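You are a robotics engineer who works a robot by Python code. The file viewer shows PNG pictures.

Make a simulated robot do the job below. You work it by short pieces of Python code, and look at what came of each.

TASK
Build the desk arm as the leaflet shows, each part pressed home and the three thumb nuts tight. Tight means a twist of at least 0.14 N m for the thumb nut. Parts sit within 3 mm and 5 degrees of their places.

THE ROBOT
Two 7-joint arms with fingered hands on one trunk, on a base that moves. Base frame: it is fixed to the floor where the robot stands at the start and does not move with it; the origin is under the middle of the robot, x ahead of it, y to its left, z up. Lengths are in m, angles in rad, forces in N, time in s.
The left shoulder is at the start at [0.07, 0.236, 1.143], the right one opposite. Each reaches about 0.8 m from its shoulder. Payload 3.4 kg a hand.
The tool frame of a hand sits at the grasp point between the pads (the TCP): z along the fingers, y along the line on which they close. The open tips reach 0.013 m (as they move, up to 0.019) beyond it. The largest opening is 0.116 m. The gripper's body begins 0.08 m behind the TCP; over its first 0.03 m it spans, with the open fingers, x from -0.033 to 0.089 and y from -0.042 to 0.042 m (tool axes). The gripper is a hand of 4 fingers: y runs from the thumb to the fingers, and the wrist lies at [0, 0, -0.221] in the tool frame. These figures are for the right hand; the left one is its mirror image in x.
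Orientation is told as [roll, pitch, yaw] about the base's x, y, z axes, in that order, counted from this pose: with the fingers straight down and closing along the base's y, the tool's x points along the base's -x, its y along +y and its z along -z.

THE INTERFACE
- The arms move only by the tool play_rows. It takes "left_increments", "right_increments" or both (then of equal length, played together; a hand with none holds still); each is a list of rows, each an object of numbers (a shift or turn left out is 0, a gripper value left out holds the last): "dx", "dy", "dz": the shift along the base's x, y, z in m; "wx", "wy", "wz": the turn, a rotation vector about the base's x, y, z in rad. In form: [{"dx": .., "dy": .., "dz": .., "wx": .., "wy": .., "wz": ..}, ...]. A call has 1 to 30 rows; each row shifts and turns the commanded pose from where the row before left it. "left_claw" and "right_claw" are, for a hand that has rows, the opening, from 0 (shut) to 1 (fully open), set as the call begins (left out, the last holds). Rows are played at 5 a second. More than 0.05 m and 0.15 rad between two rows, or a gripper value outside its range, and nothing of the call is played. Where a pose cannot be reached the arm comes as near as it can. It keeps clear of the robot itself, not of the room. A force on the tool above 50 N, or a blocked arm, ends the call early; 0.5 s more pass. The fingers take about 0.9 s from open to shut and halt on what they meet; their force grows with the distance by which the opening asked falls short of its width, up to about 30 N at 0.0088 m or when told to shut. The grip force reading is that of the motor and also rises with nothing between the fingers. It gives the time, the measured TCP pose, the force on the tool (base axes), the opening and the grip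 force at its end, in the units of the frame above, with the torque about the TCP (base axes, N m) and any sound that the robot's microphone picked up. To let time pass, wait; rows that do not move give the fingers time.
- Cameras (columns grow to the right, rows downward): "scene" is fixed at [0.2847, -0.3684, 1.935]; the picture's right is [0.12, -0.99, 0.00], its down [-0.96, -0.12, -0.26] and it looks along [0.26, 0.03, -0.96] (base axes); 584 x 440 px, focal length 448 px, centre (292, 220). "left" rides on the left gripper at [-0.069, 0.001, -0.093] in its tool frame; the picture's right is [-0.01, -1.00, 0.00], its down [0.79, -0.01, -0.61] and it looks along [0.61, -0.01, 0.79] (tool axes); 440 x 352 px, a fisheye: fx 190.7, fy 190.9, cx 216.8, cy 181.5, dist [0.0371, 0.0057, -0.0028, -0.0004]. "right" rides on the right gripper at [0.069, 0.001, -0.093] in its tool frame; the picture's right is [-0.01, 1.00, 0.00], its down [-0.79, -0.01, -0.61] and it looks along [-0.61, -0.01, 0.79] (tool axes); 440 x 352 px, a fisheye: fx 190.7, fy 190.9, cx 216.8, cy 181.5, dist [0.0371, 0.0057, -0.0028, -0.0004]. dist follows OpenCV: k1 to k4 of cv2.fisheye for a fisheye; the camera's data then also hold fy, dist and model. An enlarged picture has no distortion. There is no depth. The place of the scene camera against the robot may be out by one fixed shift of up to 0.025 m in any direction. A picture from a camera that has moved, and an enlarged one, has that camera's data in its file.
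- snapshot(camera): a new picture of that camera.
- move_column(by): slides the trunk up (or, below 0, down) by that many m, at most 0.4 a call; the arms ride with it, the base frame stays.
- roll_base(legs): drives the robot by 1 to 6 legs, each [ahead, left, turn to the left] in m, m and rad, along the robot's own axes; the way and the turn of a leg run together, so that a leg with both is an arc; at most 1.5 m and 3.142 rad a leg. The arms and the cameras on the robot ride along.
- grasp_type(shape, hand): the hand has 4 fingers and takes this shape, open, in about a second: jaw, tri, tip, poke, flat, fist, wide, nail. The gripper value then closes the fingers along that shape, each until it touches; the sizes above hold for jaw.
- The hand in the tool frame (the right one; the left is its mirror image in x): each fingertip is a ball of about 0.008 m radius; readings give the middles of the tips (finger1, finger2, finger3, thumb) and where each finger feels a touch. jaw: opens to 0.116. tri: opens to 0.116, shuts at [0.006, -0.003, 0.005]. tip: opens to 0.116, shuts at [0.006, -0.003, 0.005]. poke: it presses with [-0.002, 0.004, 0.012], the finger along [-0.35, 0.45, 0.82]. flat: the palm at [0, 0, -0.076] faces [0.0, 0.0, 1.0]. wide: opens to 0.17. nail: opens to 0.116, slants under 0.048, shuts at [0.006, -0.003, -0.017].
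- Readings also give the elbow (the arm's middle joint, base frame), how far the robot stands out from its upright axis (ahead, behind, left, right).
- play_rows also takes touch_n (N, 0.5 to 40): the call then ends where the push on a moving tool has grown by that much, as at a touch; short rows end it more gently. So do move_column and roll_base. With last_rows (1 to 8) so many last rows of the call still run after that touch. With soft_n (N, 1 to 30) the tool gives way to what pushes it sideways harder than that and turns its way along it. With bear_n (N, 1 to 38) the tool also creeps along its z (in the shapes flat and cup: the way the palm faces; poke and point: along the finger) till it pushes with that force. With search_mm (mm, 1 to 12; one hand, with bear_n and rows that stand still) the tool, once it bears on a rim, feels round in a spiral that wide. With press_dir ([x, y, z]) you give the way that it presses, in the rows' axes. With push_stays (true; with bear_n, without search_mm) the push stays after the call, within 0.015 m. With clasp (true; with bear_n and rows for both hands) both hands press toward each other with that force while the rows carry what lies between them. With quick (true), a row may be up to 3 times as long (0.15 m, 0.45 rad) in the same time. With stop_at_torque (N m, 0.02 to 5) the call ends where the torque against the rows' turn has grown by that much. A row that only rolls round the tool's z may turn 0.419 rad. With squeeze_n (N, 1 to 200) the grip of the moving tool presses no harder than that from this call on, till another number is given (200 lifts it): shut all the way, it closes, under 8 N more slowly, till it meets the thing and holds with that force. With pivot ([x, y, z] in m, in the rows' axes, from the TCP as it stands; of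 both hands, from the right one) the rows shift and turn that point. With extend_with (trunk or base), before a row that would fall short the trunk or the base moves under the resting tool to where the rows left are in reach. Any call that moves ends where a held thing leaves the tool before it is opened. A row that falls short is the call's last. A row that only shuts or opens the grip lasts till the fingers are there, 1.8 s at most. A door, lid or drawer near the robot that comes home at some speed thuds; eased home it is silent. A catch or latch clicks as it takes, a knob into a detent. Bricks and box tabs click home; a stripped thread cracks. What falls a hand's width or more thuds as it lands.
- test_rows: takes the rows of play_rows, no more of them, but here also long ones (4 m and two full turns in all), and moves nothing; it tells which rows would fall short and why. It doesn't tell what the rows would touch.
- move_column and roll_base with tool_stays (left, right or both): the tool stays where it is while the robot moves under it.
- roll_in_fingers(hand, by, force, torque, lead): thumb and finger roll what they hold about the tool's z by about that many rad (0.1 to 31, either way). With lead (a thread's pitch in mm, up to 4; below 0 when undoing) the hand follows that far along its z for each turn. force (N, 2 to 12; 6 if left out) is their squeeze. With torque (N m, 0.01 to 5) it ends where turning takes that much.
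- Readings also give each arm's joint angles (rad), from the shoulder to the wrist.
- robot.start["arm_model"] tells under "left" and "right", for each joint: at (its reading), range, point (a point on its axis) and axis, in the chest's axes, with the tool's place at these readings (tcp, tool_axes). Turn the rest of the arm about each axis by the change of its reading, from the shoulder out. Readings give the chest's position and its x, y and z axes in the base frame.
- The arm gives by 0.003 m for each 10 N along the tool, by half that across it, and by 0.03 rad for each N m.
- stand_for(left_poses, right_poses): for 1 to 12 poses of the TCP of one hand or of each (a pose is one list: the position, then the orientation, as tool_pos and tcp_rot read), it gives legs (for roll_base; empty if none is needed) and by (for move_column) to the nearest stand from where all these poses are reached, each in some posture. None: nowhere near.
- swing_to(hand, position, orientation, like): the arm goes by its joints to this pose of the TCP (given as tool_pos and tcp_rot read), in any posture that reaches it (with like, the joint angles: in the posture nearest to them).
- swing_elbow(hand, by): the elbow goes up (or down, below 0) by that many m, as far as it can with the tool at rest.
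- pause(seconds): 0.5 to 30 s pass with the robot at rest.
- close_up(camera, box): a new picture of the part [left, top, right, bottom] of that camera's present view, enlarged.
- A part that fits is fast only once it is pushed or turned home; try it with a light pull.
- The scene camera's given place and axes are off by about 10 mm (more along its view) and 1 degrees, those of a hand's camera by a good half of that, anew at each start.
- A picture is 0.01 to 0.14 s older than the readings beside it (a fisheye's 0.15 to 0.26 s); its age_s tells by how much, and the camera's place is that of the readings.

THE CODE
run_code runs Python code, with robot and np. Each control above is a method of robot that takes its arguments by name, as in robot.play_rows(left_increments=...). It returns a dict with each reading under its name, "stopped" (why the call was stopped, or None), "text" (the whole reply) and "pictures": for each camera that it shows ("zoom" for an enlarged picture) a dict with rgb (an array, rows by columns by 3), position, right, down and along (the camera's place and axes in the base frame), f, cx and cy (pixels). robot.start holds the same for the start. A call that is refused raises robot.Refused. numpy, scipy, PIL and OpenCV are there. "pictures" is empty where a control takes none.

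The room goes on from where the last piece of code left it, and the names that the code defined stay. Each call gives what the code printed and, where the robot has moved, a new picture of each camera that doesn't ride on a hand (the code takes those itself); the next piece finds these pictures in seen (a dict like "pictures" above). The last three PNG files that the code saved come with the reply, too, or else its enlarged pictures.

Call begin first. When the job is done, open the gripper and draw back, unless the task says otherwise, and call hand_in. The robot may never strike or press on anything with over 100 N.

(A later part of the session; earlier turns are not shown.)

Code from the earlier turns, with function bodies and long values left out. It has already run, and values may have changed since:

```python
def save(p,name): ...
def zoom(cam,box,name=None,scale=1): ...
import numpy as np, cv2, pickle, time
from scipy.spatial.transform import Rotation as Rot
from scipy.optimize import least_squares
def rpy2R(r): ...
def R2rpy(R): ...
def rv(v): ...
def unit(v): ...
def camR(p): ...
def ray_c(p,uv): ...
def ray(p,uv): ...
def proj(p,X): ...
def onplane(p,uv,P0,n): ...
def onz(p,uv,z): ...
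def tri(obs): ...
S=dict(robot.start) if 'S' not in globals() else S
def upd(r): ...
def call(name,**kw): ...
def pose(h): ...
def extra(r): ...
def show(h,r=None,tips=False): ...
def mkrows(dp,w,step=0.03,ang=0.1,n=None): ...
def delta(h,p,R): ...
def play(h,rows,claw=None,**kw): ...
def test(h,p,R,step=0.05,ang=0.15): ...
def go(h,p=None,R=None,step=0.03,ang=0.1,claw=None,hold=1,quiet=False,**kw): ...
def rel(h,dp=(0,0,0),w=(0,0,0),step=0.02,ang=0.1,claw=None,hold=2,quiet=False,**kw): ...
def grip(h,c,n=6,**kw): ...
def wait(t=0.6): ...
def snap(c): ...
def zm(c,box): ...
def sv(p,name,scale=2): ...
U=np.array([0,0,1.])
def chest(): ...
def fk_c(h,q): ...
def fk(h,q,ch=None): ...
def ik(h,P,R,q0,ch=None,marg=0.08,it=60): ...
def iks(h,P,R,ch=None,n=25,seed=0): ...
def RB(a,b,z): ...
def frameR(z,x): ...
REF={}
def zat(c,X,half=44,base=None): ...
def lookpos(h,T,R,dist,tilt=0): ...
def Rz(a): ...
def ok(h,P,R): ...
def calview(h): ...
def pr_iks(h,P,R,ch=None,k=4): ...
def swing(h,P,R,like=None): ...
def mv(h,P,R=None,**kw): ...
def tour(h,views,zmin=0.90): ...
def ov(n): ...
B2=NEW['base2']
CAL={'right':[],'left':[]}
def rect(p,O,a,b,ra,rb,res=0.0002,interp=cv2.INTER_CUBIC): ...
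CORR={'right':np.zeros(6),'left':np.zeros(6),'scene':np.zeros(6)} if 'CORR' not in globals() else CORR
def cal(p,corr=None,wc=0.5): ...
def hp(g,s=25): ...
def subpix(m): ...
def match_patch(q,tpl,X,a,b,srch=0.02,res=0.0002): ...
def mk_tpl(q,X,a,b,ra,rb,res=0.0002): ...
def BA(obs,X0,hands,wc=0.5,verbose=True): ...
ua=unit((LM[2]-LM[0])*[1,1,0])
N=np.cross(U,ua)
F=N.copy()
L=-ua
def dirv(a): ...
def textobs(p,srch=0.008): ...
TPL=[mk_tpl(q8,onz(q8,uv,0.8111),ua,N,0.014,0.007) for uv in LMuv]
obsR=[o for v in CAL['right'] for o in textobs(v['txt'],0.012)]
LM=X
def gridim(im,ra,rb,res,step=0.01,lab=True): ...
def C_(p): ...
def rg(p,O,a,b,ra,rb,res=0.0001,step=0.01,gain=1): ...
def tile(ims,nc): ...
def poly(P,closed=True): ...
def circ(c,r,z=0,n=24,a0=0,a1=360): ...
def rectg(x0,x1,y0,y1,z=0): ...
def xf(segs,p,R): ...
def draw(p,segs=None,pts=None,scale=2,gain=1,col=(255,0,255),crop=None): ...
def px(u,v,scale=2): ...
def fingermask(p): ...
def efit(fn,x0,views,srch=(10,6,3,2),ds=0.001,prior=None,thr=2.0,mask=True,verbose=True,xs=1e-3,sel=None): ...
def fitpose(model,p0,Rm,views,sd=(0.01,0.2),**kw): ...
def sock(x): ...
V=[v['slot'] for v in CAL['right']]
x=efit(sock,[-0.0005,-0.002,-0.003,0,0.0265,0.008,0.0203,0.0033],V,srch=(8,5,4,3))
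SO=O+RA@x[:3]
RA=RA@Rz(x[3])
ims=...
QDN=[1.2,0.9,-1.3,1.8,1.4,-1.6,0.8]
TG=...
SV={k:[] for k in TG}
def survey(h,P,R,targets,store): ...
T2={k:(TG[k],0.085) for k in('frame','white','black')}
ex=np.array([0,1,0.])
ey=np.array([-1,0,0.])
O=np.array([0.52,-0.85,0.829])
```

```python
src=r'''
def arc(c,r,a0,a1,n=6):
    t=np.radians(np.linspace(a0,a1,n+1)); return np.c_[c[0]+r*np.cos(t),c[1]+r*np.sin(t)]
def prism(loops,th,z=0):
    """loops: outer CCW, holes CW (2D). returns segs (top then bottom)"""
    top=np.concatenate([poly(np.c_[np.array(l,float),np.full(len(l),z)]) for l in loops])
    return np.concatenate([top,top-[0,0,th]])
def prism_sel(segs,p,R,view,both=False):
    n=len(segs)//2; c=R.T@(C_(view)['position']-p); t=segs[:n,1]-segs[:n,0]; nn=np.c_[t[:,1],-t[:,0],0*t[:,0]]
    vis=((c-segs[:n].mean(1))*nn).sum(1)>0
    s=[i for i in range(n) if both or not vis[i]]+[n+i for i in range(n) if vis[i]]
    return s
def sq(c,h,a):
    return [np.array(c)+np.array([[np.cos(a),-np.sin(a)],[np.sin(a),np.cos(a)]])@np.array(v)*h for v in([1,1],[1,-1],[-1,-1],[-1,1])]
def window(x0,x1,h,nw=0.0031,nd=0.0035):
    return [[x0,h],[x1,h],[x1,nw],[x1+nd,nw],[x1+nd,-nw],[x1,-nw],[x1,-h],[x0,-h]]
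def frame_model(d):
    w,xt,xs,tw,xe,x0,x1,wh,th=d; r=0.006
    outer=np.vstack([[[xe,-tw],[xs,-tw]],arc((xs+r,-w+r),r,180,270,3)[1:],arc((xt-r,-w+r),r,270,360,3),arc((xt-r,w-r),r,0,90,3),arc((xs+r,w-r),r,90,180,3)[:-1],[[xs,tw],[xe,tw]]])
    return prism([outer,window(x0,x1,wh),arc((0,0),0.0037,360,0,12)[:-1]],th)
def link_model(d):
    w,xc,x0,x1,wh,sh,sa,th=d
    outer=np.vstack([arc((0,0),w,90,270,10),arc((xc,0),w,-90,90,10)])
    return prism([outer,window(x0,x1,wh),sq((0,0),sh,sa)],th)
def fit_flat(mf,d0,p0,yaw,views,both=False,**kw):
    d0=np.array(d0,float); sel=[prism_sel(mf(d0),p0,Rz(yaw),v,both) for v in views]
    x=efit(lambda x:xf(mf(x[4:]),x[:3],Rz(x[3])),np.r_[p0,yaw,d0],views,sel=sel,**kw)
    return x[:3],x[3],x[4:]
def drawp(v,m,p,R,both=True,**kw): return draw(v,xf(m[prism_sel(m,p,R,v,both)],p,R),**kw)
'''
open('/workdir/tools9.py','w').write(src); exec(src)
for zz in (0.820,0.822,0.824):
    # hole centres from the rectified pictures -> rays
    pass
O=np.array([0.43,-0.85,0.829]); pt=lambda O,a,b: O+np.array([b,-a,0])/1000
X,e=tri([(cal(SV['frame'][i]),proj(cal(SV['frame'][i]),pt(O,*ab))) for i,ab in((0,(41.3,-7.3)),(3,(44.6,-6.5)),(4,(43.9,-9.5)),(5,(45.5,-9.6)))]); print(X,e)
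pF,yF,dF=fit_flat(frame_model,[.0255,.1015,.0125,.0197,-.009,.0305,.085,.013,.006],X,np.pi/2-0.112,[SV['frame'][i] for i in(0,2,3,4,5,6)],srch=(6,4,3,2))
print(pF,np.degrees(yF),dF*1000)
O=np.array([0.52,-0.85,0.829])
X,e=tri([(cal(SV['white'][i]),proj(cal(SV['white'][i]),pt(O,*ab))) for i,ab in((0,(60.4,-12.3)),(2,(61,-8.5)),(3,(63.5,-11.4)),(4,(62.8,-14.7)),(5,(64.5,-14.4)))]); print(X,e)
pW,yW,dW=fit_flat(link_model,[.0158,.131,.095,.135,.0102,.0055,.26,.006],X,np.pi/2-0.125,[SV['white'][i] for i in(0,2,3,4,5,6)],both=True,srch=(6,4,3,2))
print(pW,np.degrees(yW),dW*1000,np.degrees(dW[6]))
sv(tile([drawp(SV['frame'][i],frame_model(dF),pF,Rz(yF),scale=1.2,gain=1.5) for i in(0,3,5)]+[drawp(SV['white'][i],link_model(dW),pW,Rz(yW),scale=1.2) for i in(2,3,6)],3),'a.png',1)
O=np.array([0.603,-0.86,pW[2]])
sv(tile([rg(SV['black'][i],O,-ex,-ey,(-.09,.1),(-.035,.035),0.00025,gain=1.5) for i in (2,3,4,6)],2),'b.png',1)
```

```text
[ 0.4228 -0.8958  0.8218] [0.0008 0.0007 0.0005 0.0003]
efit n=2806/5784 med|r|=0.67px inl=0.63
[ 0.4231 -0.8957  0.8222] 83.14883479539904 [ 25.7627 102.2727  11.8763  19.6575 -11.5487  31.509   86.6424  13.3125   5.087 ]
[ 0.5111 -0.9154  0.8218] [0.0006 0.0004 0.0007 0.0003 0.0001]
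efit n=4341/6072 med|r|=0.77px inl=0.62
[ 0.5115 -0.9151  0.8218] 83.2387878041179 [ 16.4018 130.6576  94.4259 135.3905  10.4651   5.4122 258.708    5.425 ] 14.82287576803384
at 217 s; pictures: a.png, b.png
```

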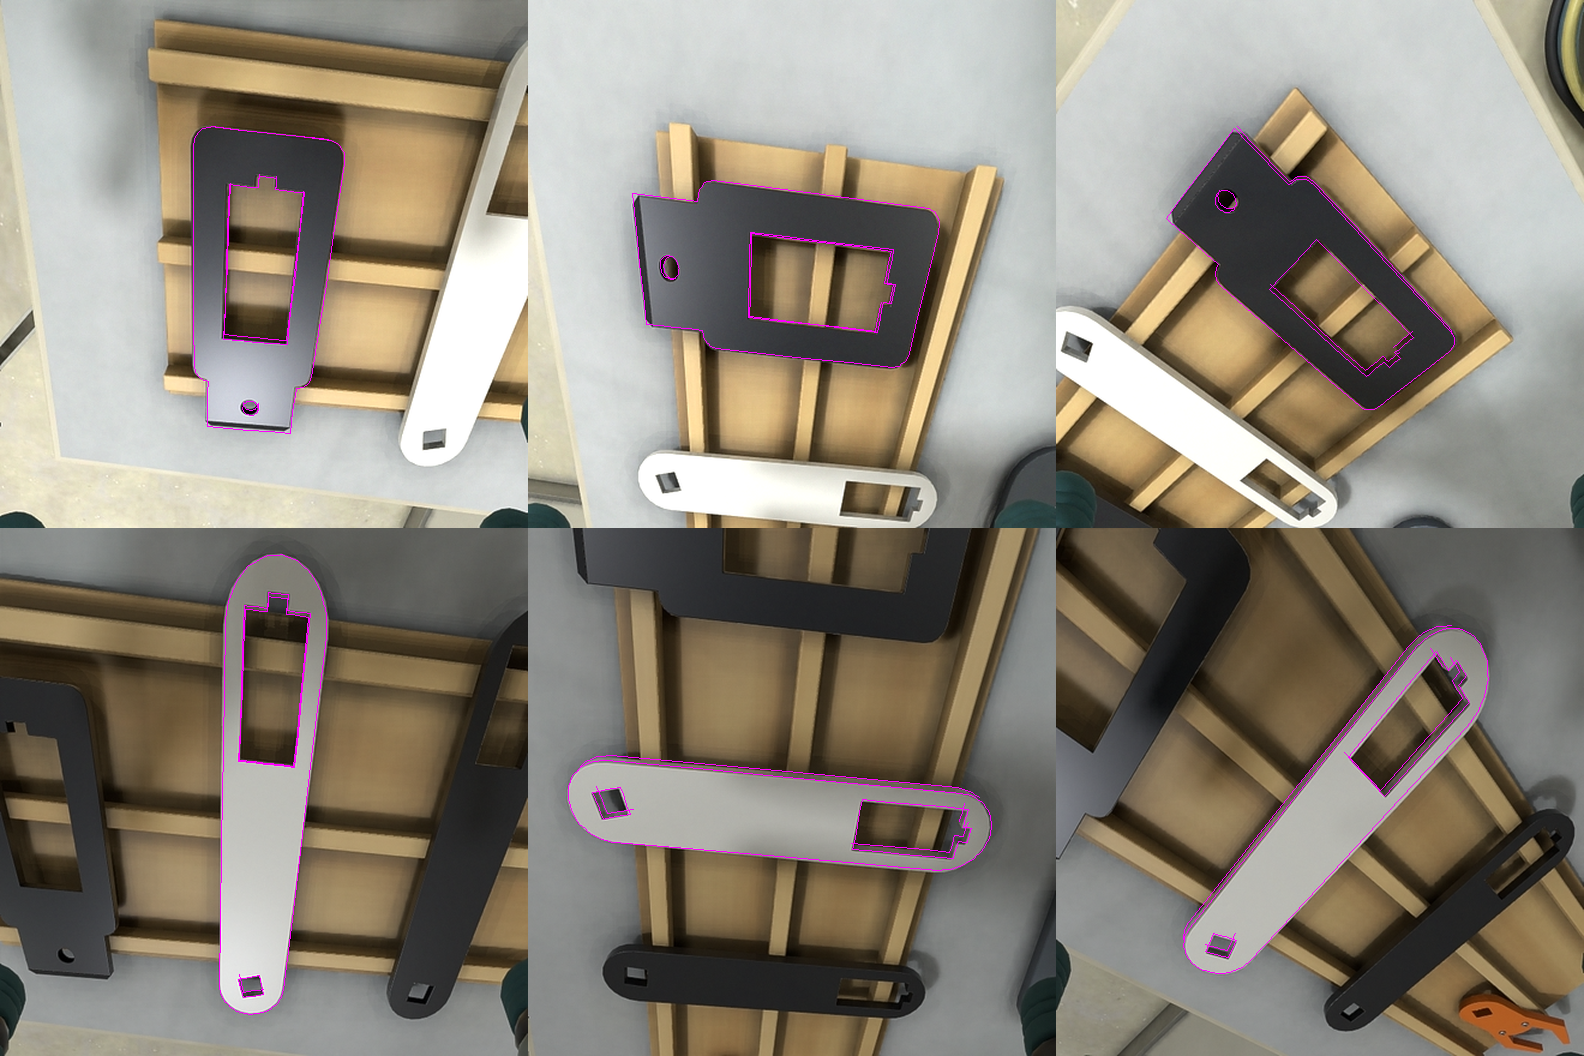

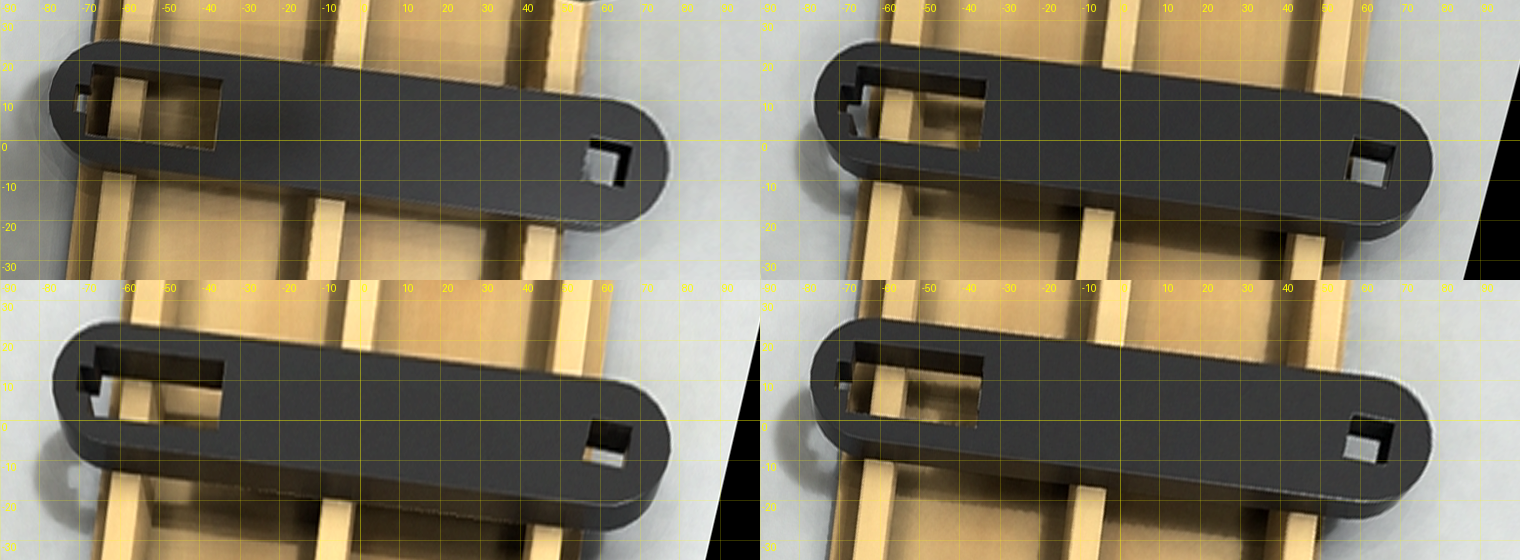

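```python
O=np.array([0.603,-0.86,pW[2]])
pK,yK,dK=fit_flat(link_model,[.0155,.1245,.0975,.1305,.009,.0055,0,.0055],pt(O,62.3,-5.5),np.pi/2-0.118,[SV['black'][i] for i in(2,3,4,6)],srch=(5,4,3,2))
print(pK,np.degrees(yK),dK*1000,np.degrees(dK[6]))
mv('right',[0.40,-0.80,0.97],frameR(-U,L))
r=call('roll_base',legs=[[0.01,-0.09,0]]); print(S['robot x, y, heading'],S['chest position'],extra(r))
show('right'); show('left'); print(S['left_joint angles'])
for nm,P,R in [('down',[0.46,-0.52,0.93],frameR(-U,-F)),('level',[0.48,-0.55,0.92],frameR(F,-U)),('side',[0.58,-0.50,0.92],frameR(-L,-U)),('side45',[0.55,-0.52,0.92],frameR(F-L,-U))]:
    print(nm); pr_iks('left',P,R)
```

```text
efit n=1786/3824 med|r|=0.41px inl=0.76
[ 0.5976 -0.9223  0.8217] 83.0736839581076 [ 15.5755 124.6913  97.8182 131.0711   8.9025   5.4035 -92.887    5.4268] -5.32203368095147
right p=[0.3997, -0.801, 0.9706] rpy=[0.0, -0.003, -1.591] F=[0.3, -0.4, 0.4] M=[-0.01, 0.02, 0.01] w=0.1151 g=0.1
   right joints allow a turn about the tool's z of: [2.269, -3.665]
   err [ 0.3  1.  -0.6] [ 0.1718 -0.0037 -0.1735]
[0.0028, -0.566, -0.034] [0.0037, -0.5681, 1.1964] []
right p=[0.4071, -0.8894, 0.9705] rpy=[-0.002, -0.002, -1.589] F=[-0.3, 0.7, 0.0] M=[-0.01, -0.01, 0.01] w=0.1151 g=0.1
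left p=[0.3938, -0.248, 1.1284] rpy=[0.001, 0.002, -0.034] F=[-0.1, 0.0, -0.4] M=[0.0, 0.0, 0.03] w=0.1157 g=0.1
[1.906, 1.346, -1.426, 2.011, -1.288, 1.958, -0.843]
down
   marg 0.54 [ 1.84  0.4  -2.02  1.69 -1.35  1.21 -0.36] [ 0.34 -0.26  1.25]
   marg 0.19 [ 1.1   0.41 -1.15  1.69  1.16 -1.82  2.72] [ 0.32 -0.26  1.09]
   marg 0.10 [ 2.18  0.13 -2.46  1.69  2.28 -0.86  2.58] [ 0.32 -0.32  1.34]
   marg 0.09 [ 0.99  0.36 -1.02  1.69 -2.11  1.92 -0.47] [ 0.31 -0.27  1.06]
level
   marg 0.65 [ 0.39  0.42 -1.36  1.86  2.03  1.35  0.04] [ 0.19 -0.25  0.96]
   marg 0.38 [-0.3  -0.02 -0.66  1.86  1.46  0.64 -0.11] [ 0.02 -0.35  0.93]
   marg 0.19 [ 1.11  0.31 -2.1   1.86  2.58  1.82  0.45] [ 0.31 -0.28  1.06]
   marg 0.10 [ 0.81  0.42 -1.79  1.86 -0.83 -1.64 -2.91] [ 0.27 -0.25  1.01]
side
   marg 0.30 [ 0.9   0.16 -0.17  0.33  1.79 -1.65 -0.35] [ 0.31 -0.3   1.05]
   marg 0.29 [ 1.12  0.29 -1.89  0.33  0.31  1.54  2.59] [ 0.32 -0.29  1.07]
   marg 0.11 [ 1.14  0.29 -1.97  0.33 -2.76 -1.54 -0.56] [ 0.32 -0.29  1.07]
side45
   marg 0.80 [ 0.27  0.7  -0.8   1.71  0.2   0.17  2.05] [ 0.16 -0.18  0.99]
   marg 0.80 [ 0.03  0.4  -0.38  1.71  1.89 -0.37  0.06] [ 0.12 -0.24  0.94]
   marg 0.60 [ 1.16  0.84 -1.97  1.71 -1.51 -0.68 -1.98] [ 0.27 -0.15  1.11]
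   marg 0.33 [-0.06 -0.07  0.01  1.72  1.41 -0.8   0.12] [ 0.09 -0.35  0.92]
   marg 0.20 [ 1.46  0.69 -2.37  1.71  1.82  0.91  1.21] [ 0.3  -0.18  1.15]
at 221 s; pictures: scene
```

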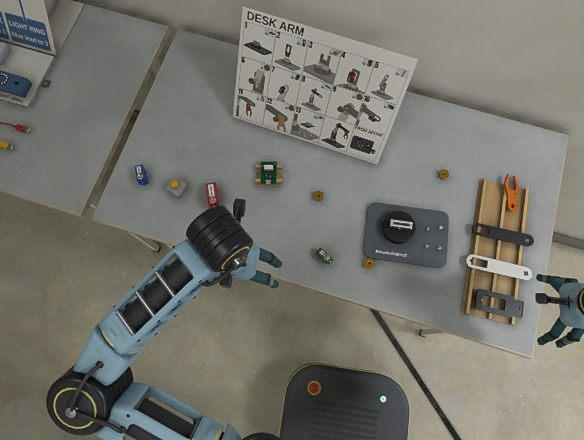

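```python
SLT=SO.copy(); PEG=np.array([0.578,-0.688,0.82])
mv('left',[0.45,-0.42,1.0])
views=[(-U,-dirv(0),0.24,-0.55),(-U,-dirv(45),0.22,-0.3),(-U,-dirv(90),0.22,0.0),(-U,-dirv(90),0.27,-0.3),(-U,-dirv(135),0.24,0.0),(-U,-dirv(135),0.21,-0.35),(-U,-dirv(170),0.23,-0.1),
  (-U-0.5*L,-dirv(120),0.24,-0.3),(-U-0.6*L,-dirv(45),0.24,-0.3),(-U-0.6*L+0.3*F,-dirv(-10),0.22,-0.3),(-U-0.8*L,-dirv(-60),0.2,-0.2),(-U-0.4*L,-dirv(-40),0.22,-0.5)]
tour('left',views,0.91)
ims=[v['txt']['rgb'] for v in CAL['left']]
sv(tile(ims,6),'a.png',0.55)
```

```text
left p=[0.4499, -0.423, 1.0011] rpy=[0.003, 0.002, -0.034] F=[0.2, 0.4, -0.3] M=[-0.01, 0.01, -0.02] w=0.1157 g=0.1
   left joints allow a turn about the tool's z of: [2.443, -3.491]
   err [ 0.1  3.  -1.1] [0. 0. 0.]
ok [ 0.4804 -0.5844  0.9565] 0.24 [1.567, 0.253, -1.621, 1.464, -1.573, 1.515, -0.351]
ok [ 0.5304 -0.5805  0.9243] 0.22 [1.52, 0.161, -1.658, 1.189, -1.587, 1.463, 0.257]
ok [ 0.5272 -0.5023  0.9166] 0.25 [1.51, 0.428, -1.663, 1.417, -1.611, 1.436, 1.002]
ok [ 0.5262 -0.5609  0.9713] 0.27 [1.587, 0.25, -1.606, 1.295, -1.548, 1.543, 1.063]
ok [ 0.4683 -0.5251  0.9166] 0.25 [1.529, 0.449, -1.695, 1.644, -1.623, 1.435, 1.998]
ok [ 0.5304 -0.5892  0.9183] 0.21 [1.506, 0.12, -1.66, 1.127, -1.583, 1.454, 1.806]
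ok [ 0.475  -0.5744  0.9137] 0.23 [1.506, 0.283, -1.677, 1.492, -1.625, 1.442, 2.627]
ok [ 0.52  -0.515  0.924] 0.24 [1.349, 0.688, -1.494, 1.559, -1.429, 1.148, 1.388]
ok [ 0.5375 -0.5096  0.9199] 0.24 [1.265, 0.668, -1.396, 1.449, -1.389, 1.155, -0.19]
ok [ 0.5056 -0.5234  0.916 ] 0.23 [1.225, 0.829, -1.468, 1.864, -1.792, 0.901, -0.632]
ok [ 0.5448 -0.5336  0.9155] 0.23 [1.18, 0.63, -1.335, 1.388, -1.328, 1.079, -1.92]
ok [ 0.498  -0.5178  0.9183] 0.22 [1.358, 0.667, -1.511, 1.632, -1.517, 1.197, -1.307]
at 256 s; pictures: scene, a.png
```

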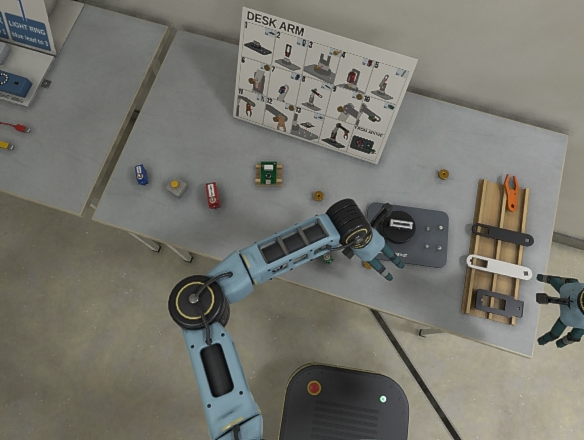

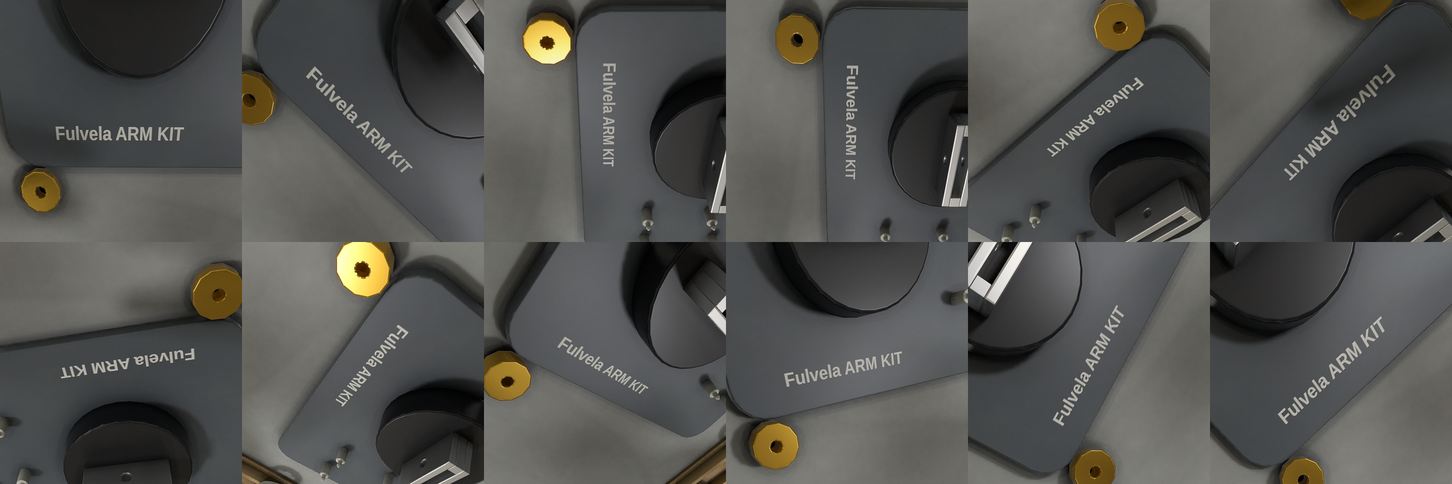

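```python
mv('left',[0.47,-0.42,0.99],frameR(-U,-dirv(-40)))
swing('left',[0.50,-0.44,0.99],frameR(dirv(-15),-U),like=[0.39,0.6,-1.3,1.9,2.03,1.1,0.04])
views=[(dirv(-30),-U,0.25,0.1),(dirv(-10),-U,0.2,0.3),(dirv(-15),-U-0.6*L,0.24,0.2),(dirv(-30),-U,0.32,-0.1),(dirv(-25),-U+0.5*L,0.22,0.2)]
tour('left',views,0.915)
obsL=[o for v in CAL['left'] for o in textobs(v['txt'],0.012)]
X,K,rs=BA(obsR+obsL,LM,['right','left']); print(X,len(obsL)); print(rs[1::3].round(2).T)
```

```text
left p=[0.472, -0.4165, 0.9891] rpy=[-0.005, 0.001, -0.722] F=[1.2, -0.6, -0.8] M=[-0.01, 0.01, -0.02] w=0.1157 g=0.0
   left joints allow a turn about the tool's z of: [1.745, -4.189]
   err [-2.  -3.5  0.9] [ 0.1772 -0.2323  0.0363]
left p=[0.4998, -0.4386, 0.9904] rpy=[1.026, -1.57, -1.31] F=[-0.6, 0.1, -0.4] M=[0.01, 0.02, -0.03] w=0.1158 g=0.1
   q [0.387, 1.079, -1.147, 2.281, 2.203, 0.911, 0.204] elbow [0.1569, -0.1087, 1.0588]
ok [ 0.4425 -0.534   0.9191] 0.26 [0.304, 0.876, -1.295, 2.101, 1.836, 0.756, 0.342]
ok [ 0.4912 -0.5776  0.9208] 0.22 [0.304, 0.44, -1.232, 1.874, 1.991, 1.059, 0.016]
ok [ 0.4679 -0.5015  0.92  ] 0.26 [0.168, 0.764, -1.131, 2.086, 1.941, 0.916, 0.682]
ok [ 0.3574 -0.4822  0.9197] 0.34 [0.054, 1.136, -1.306, 2.299, 1.559, 0.89, 0.49]
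left p=[0.4406, -0.5941, 0.9145] rpy=[1.57, -1.145, -2.033] F=[-0.4, 0.0, -0.3] M=[0.0, 0.01, 0.0] w=0.1158 g=0.0
   left joints allow a turn about the tool's z of: [3.316, -4.887]
   err [-1.3573 -2.4827  4.6752] [-0.0249 -0.0086  0.1928]
ok [ 0.4392 -0.5966  0.9192] 0.25 [0.246, 0.592, -1.271, 2.004, 1.915, 0.846, -0.337]
rms mm 0.4413410360183616 {'right': array([-0.05,  1.25,  6.32,  0.94,  3.75, -2.91]), 'left': array([  5.97,   1.41,   2.5 ,   5.17, -10.1 ,   3.94])} sd [0.41 0.54 0.33 2.16 1.99 1.43 0.49 0.48 0.37 1.93 2.23 1.39]
[[ 0.526  -0.5551  0.8108]
 [ 0.5253 -0.5846  0.8108]
 [ 0.5245 -0.6142  0.8107]] 51
[[-0.67  0.07 -0.39  0.39  0.7   0.49  0.26 -0.5   0.33 -0.34  0.07 -0.43  0.29  0.16  0.07 -0.62  0.14 -0.09 -0.7   0.49  0.06  0.2   0.55  1.05 -0.39 -1.02
   0.58 -0.02 -0.41  0.45 -0.15  0.31 -0.24 -0.95  0.36 -0.17 -0.53  0.07  0.37]
 [-1.01  0.31 -0.05 -0.11 -0.36  0.15  1.16 -0.15 -0.47  0.14  0.09 -0.19  0.03 -0.03  0.28  0.36 -0.53 -0.15 -0.07  0.97  0.52 -0.66  0.15  0.14  0.07 -0.2
   0.67 -0.35  0.13 -0.12 -0.07  0.1  -0.09  0.15 -0.79  0.12  0.05  0.07 -0.14]]
at 273 s; pictures: scene, 555_zoom.png, 556_zoom.png, 557_zoom.png
```

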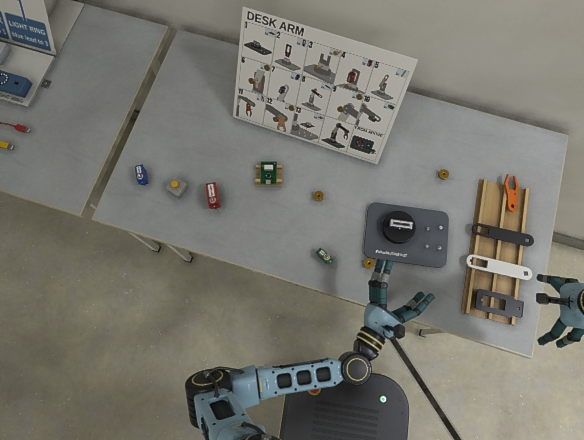

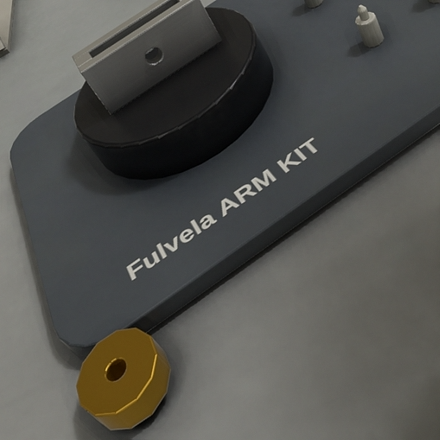

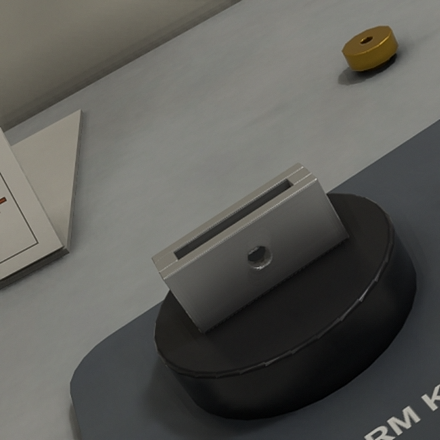

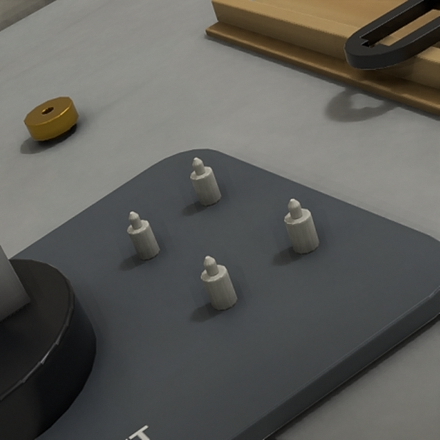

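```python
CORR.update(K); LM=X
mv('left',[0.46,-0.50,0.98],frameR(dirv(-15),-U))
mv('left',[0.58,-0.33,1.0],frameR(dirv(-10)+0.25*U,-U)); wait(0.6)
b=snap('left'); sv(b,'a.png')
# scene calibration
ob=[(B2,px(505,342),SO),(REF['frame'],px(818,506),pF),(REF['white'],px(908,518),pW),(REF['white'],px(932,115),pK),
    (REF['white'],px(259,318),pW+Rz(yW)@[dW[3],-dW[4],0]),(REF['frame'],px(398,340),pF+Rz(yF)@[dF[6],-dF[7],0])]
q=cal(B2)
for j in range(3):
    uv,s=match_patch(q,TPL[j],onz(q,proj(q,LM[j]),LM[j][2]),ua,N,0.025); print(s); ob.append((B2,uv,LM[j]))
def rs_(k): return np.r_[np.concatenate([proj(cal(p,k),X)-uv for p,uv,X in ob]),k[:3]/0.03,k[3:]/0.02]
s=least_squares(rs_,np.zeros(6),x_scale=1e-3); print(s.x*1000,s.fun.round(1)); CORR['scene']=s.x
```

```text
left p=[0.4601, -0.5041, 0.9792] rpy=[-1.378, -1.567, 1.09] F=[0.9, 0.4, 0.2] M=[-0.02, -0.04, -0.01] w=0.1158 g=0.0
   left joints allow a turn about the tool's z of: [3.142, -4.363]
   err [-0.1  4.1  0.8] [ 0.193  -0.1003  0.1701]
left p=[0.5803, -0.3289, 1.0018] rpy=[-3.141, -1.328, 2.947] F=[0.3, -0.1, -0.8] M=[0.01, 0.03, 0.02] w=0.1158 g=0.1
   left joints allow a turn about the tool's z of: [3.665, -2.269]
   err [-0.3 -1.1 -1.8] [-0.0163 -0.1242 -0.2147]
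0.9670146703720093
0.9692612886428833
0.9707343578338623
[-2.2818  9.7115 -8.5102 -0.8274  1.4417 -6.9877] [ 0.2  0.8  0.8  0.5 -0.5 -0.4  0.3 -0.1 -1.2 -0.1  0.1  0.4  0.3 -0.3  0.1 -0.4 -0.1 -0.4 -0.1  0.3 -0.3 -0.   0.1 -0.3]
at 278 s; pictures: scene, a.png
```

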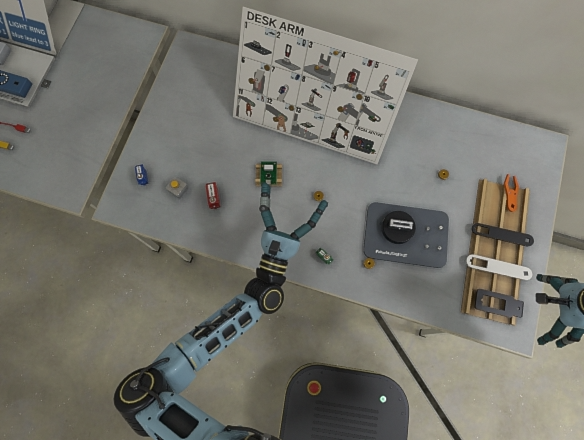

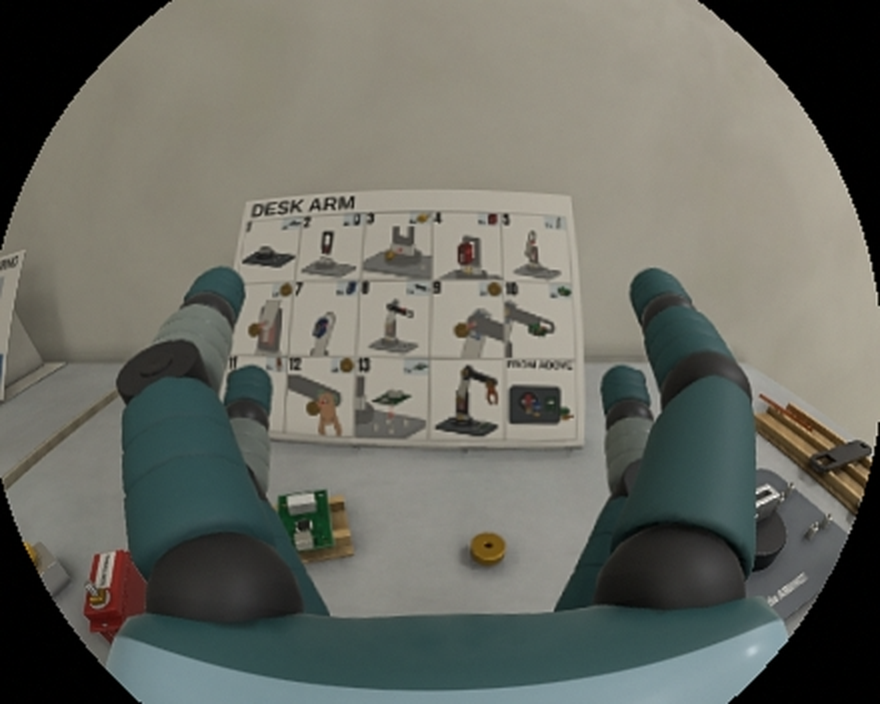

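```python
sv(zm('left',[215,170,295,230]),'a.png',2.5)
sv(zm('left',[140,135,220,225]),'b.png',2.5)
sv(zm('left',[210,100,290,180]),'c.png',2.5)
```

```text
at 278 s; pictures: a.png, b.png, c.png
```

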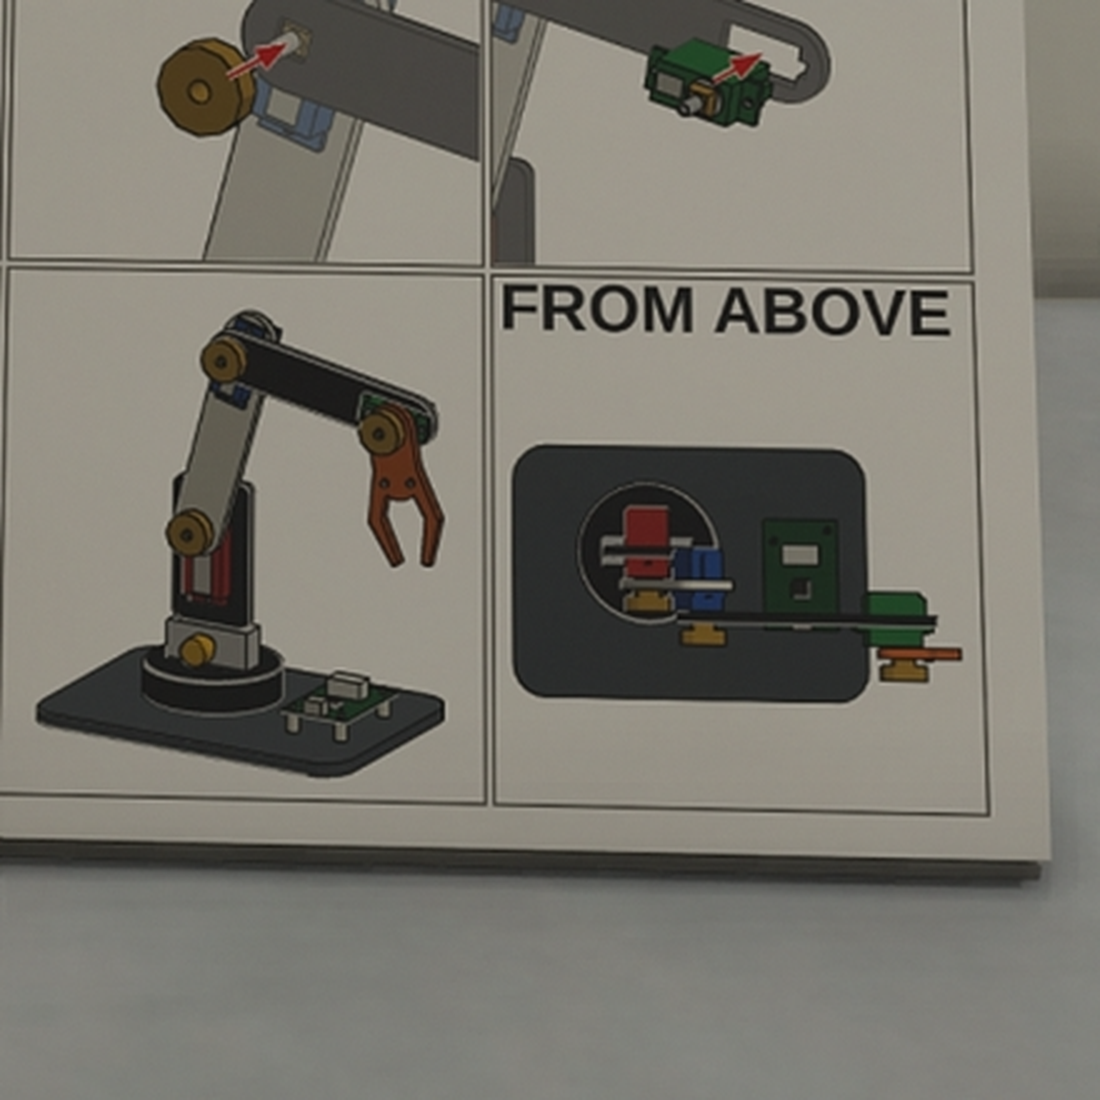

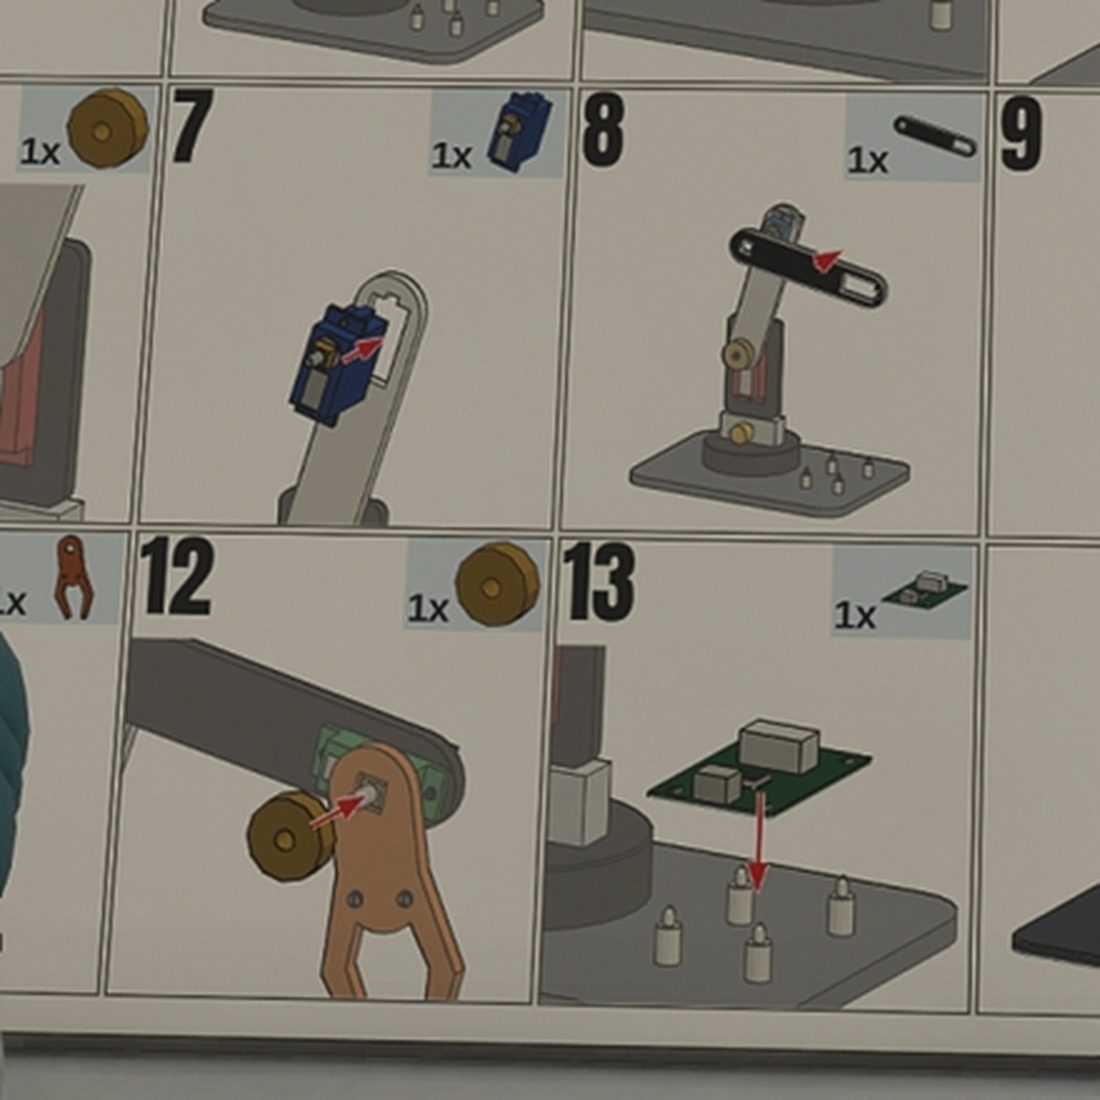

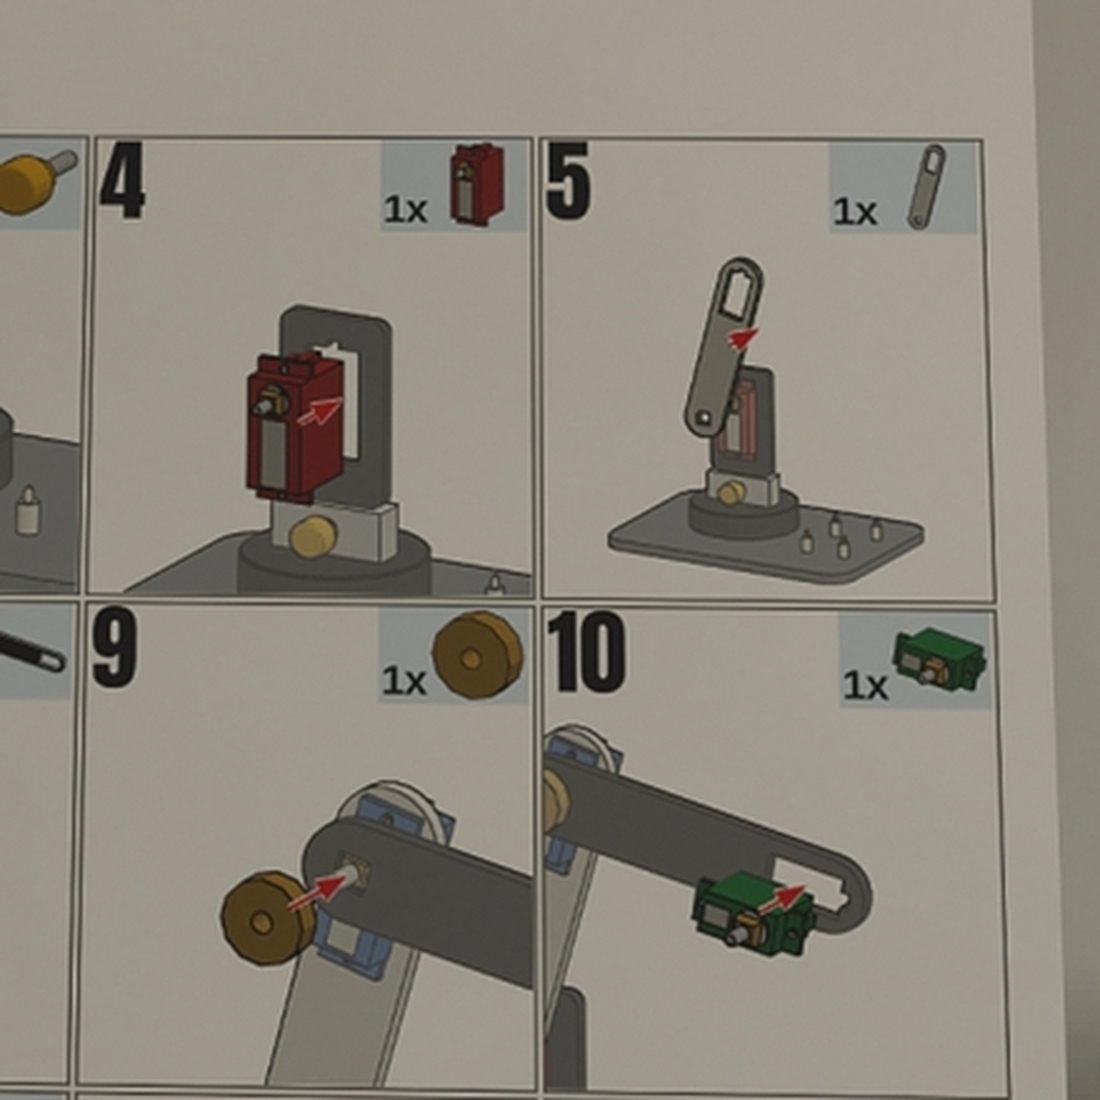

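```python
mv('left',[0.52,-0.42,0.97],frameR(dirv(-45),-U))
RF=Rz(yF)
sv(rg(SV['frame'][3],pF-[0,0,0.0055],RF[:,0],RF[:,1],(-.02,.12),(-.05,.05),0.0002),'a.png',1)
Rg=frameR(-U,RF[:,0]); Pg=pF+RF@[0.062,0,0]; Pg[2]=0.824
mv('right',Pg+[0,0,0.05],Rg,claw=0.6); wait(0.5)
mv('right',Pg+[0,0,0.022],Rg,step=0.01); wait(0.5); show('right',tips=True)
b=snap('right'); z=zat('right',Pg,100,b); sv(drawp(z,frame_model(dF),pF,RF,gain=1.3),'b.png',1)
```

```text
left p=[0.5198, -0.4207, 0.9703] rpy=[-2.679, -1.564, 1.872] F=[-0.5, 0.4, 0.4] M=[0.01, 0.0, 0.01] w=0.1158 g=0.1
   left joints allow a turn about the tool's z of: [6.283, -1.396]
   err [ 0.2  0.7 -0.3] [ 0.372   0.1152 -0.0934]
right p=[0.4302, -0.8335, 0.8737] rpy=[-0.001, -0.004, -1.688] F=[0.0, 0.5, -1.0] M=[-0.02, 0.0, -0.01] w=0.0688 g=0.0
   right joints allow a turn about the tool's z of: [2.094, -3.84]
   err [ 0.3405 -0.6798  0.3   ] [ 0.2208 -0.084  -0.1358]
right p=[0.4305, -0.8338, 0.844] rpy=[-0.004, 0.005, -1.695] F=[-0.1, 0.5, 1.8] M=[0.0, 0.0, -0.02] w=0.0691 g=0.1
   right joints allow a turn about the tool's z of: [2.094, -3.84]
   err [ 0.0405 -0.3798  2.    ] [-0.3122 -0.1927  0.2646]
right p=[0.4305, -0.8339, 0.8441] rpy=[-0.004, 0.005, -1.695] F=[-0.07, 0.44, 0.0] M=[0.0, 0.01, -0.02] w=0.0691 g=0.1
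   tips=[[0.019, 0.043, 0.0047], [-0.0192, 0.0435, 0.0044], [-0.0187, -0.0431, 0.0048], [0.0188, -0.0432, 0.0047]]
at 284 s; pictures: scene, a.png, b.png
```

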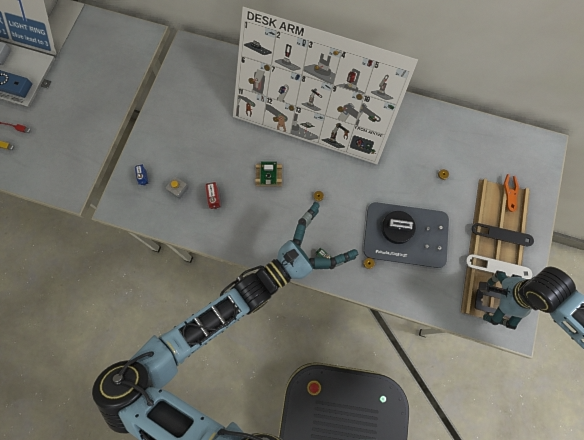

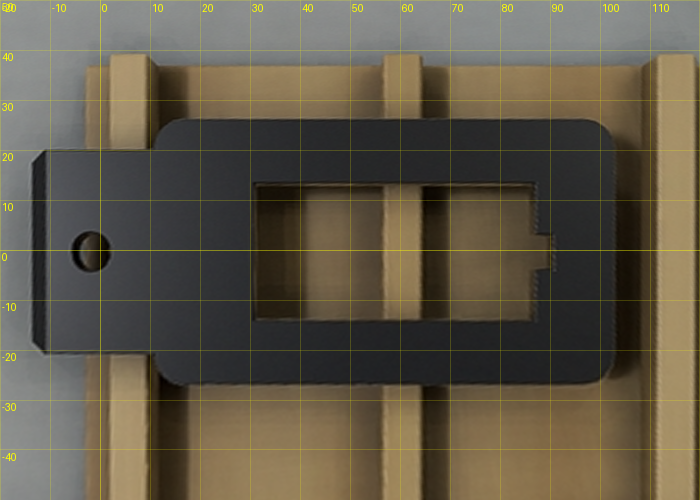

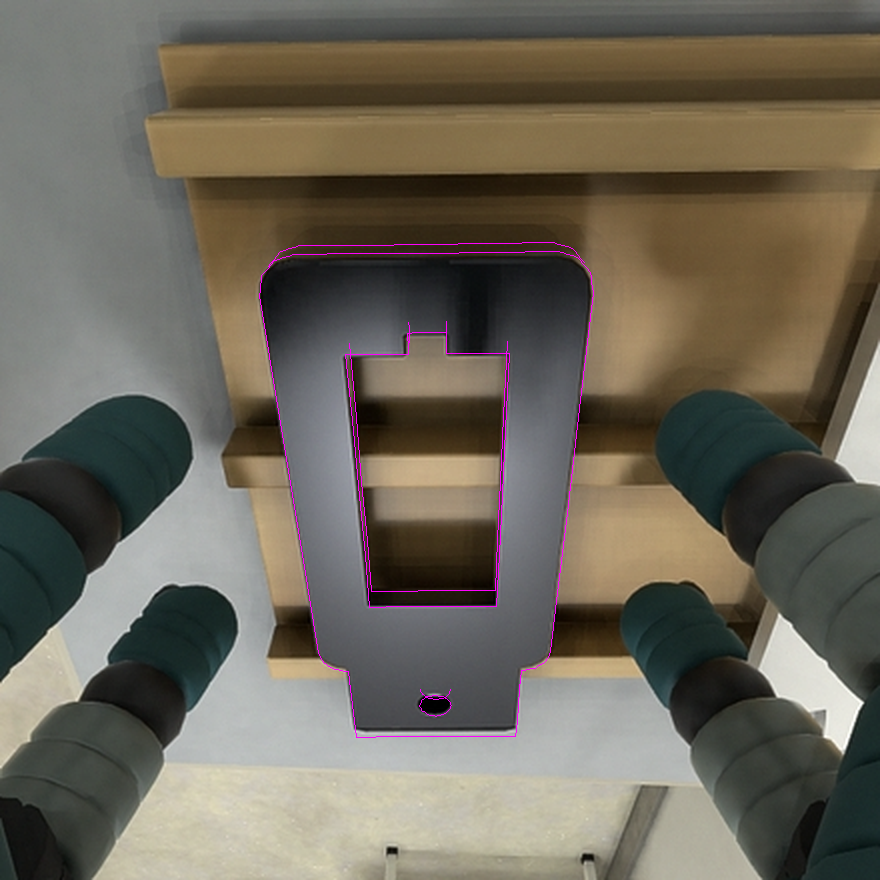

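```python
src=r'''
def best(h):
    q=cal(snap(h)); return q['tp'],q['tR']
def fine(h,P,R,n=3,tol=0.0005,atol=0.004,step=0.005,**kw):
    for i in range(n):
        p,Rc=best(h); dp=np.array(P)-p; w=Rot.from_matrix(R@Rc.T).as_rotvec()
        if np.linalg.norm(dp)<tol and np.linalg.norm(w)<atol: break
        r=play(h,mkrows(dp,w,step,0.03)+[{}]*3,**kw)
        if r['stopped']: show(h,r); break
    p,Rc=best(h); print('fine err mm',((np.array(P)-p)*1000).round(2),'deg',np.degrees(Rot.from_matrix(R@Rc.T).as_rotvec()).round(2),'F',S.get(h+'_mean force'))
'''
open('/workdir/tools10.py','w').write(src); exec(src)
Pg=pF+RF@[0.060,0,0]; Pg[2]=0.824
fine('right',Pg,Rg,touch_n=4)
grip('right',0.0,n=8,squeeze_n=25)
rel('right',[0,0,0.03],step=0.005,hold=3); show('right',tips=True)
b=snap('right'); z=zat('right',pose('right')[0],100,b); sv(z,'a.png')
```

```text
fine err mm [-1.35  1.44 -0.  ] deg [0.11 0.17 0.29] F [0.26, 0.05, 0.25]
right p=[0.4314, -0.8379, 0.8235] rpy=[0.004, -0.001, -1.696] F=[0.07, -0.04, 0.02] M=[-0.03, -0.01, 0.0] w=0.0456 g=25.1
   tips=[[0.0186, 0.0311, 0.0044], [-0.0192, 0.0306, 0.0052], [-0.0188, -0.0295, 0.0036], [0.0189, -0.0299, 0.0042]]
   right_touch: [[0.0187, 0.0278, 0.0047], [-0.0196, 0.0257, 0.0053], [-0.0192, -0.0251, 0.0043], [0.0188, -0.0254, 0.0043]] | right joints allow a turn about the tool's z of: [2.094, -3.84]
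right p=[0.4313, -0.8359, 0.8542] rpy=[0.004, -0.001, -1.696] F=[0.03, -0.07, -0.24] M=[-0.02, 0.04, -0.01] w=0.0456 g=24.7
   right_touch: [[0.019, 0.0266, 0.0053], [-0.0186, 0.0266, 0.005], [-0.0182, -0.0251, 0.0046], [0.0191, -0.0258, 0.004]] | right joints allow a turn about the tool's z of: [2.094, -3.84]
right p=[0.4313, -0.8359, 0.8542] rpy=[0.004, -0.001, -1.696] F=[0.03, -0.07, -0.24] M=[-0.02, 0.04, -0.01] w=0.0456 g=24.7
   tips=[[0.0192, 0.0328, 0.005], [-0.0192, 0.0306, 0.0052], [-0.0188, -0.0295, 0.0036], [0.0189, -0.0299, 0.0042]]
at 292 s; pictures: scene, a.png
```

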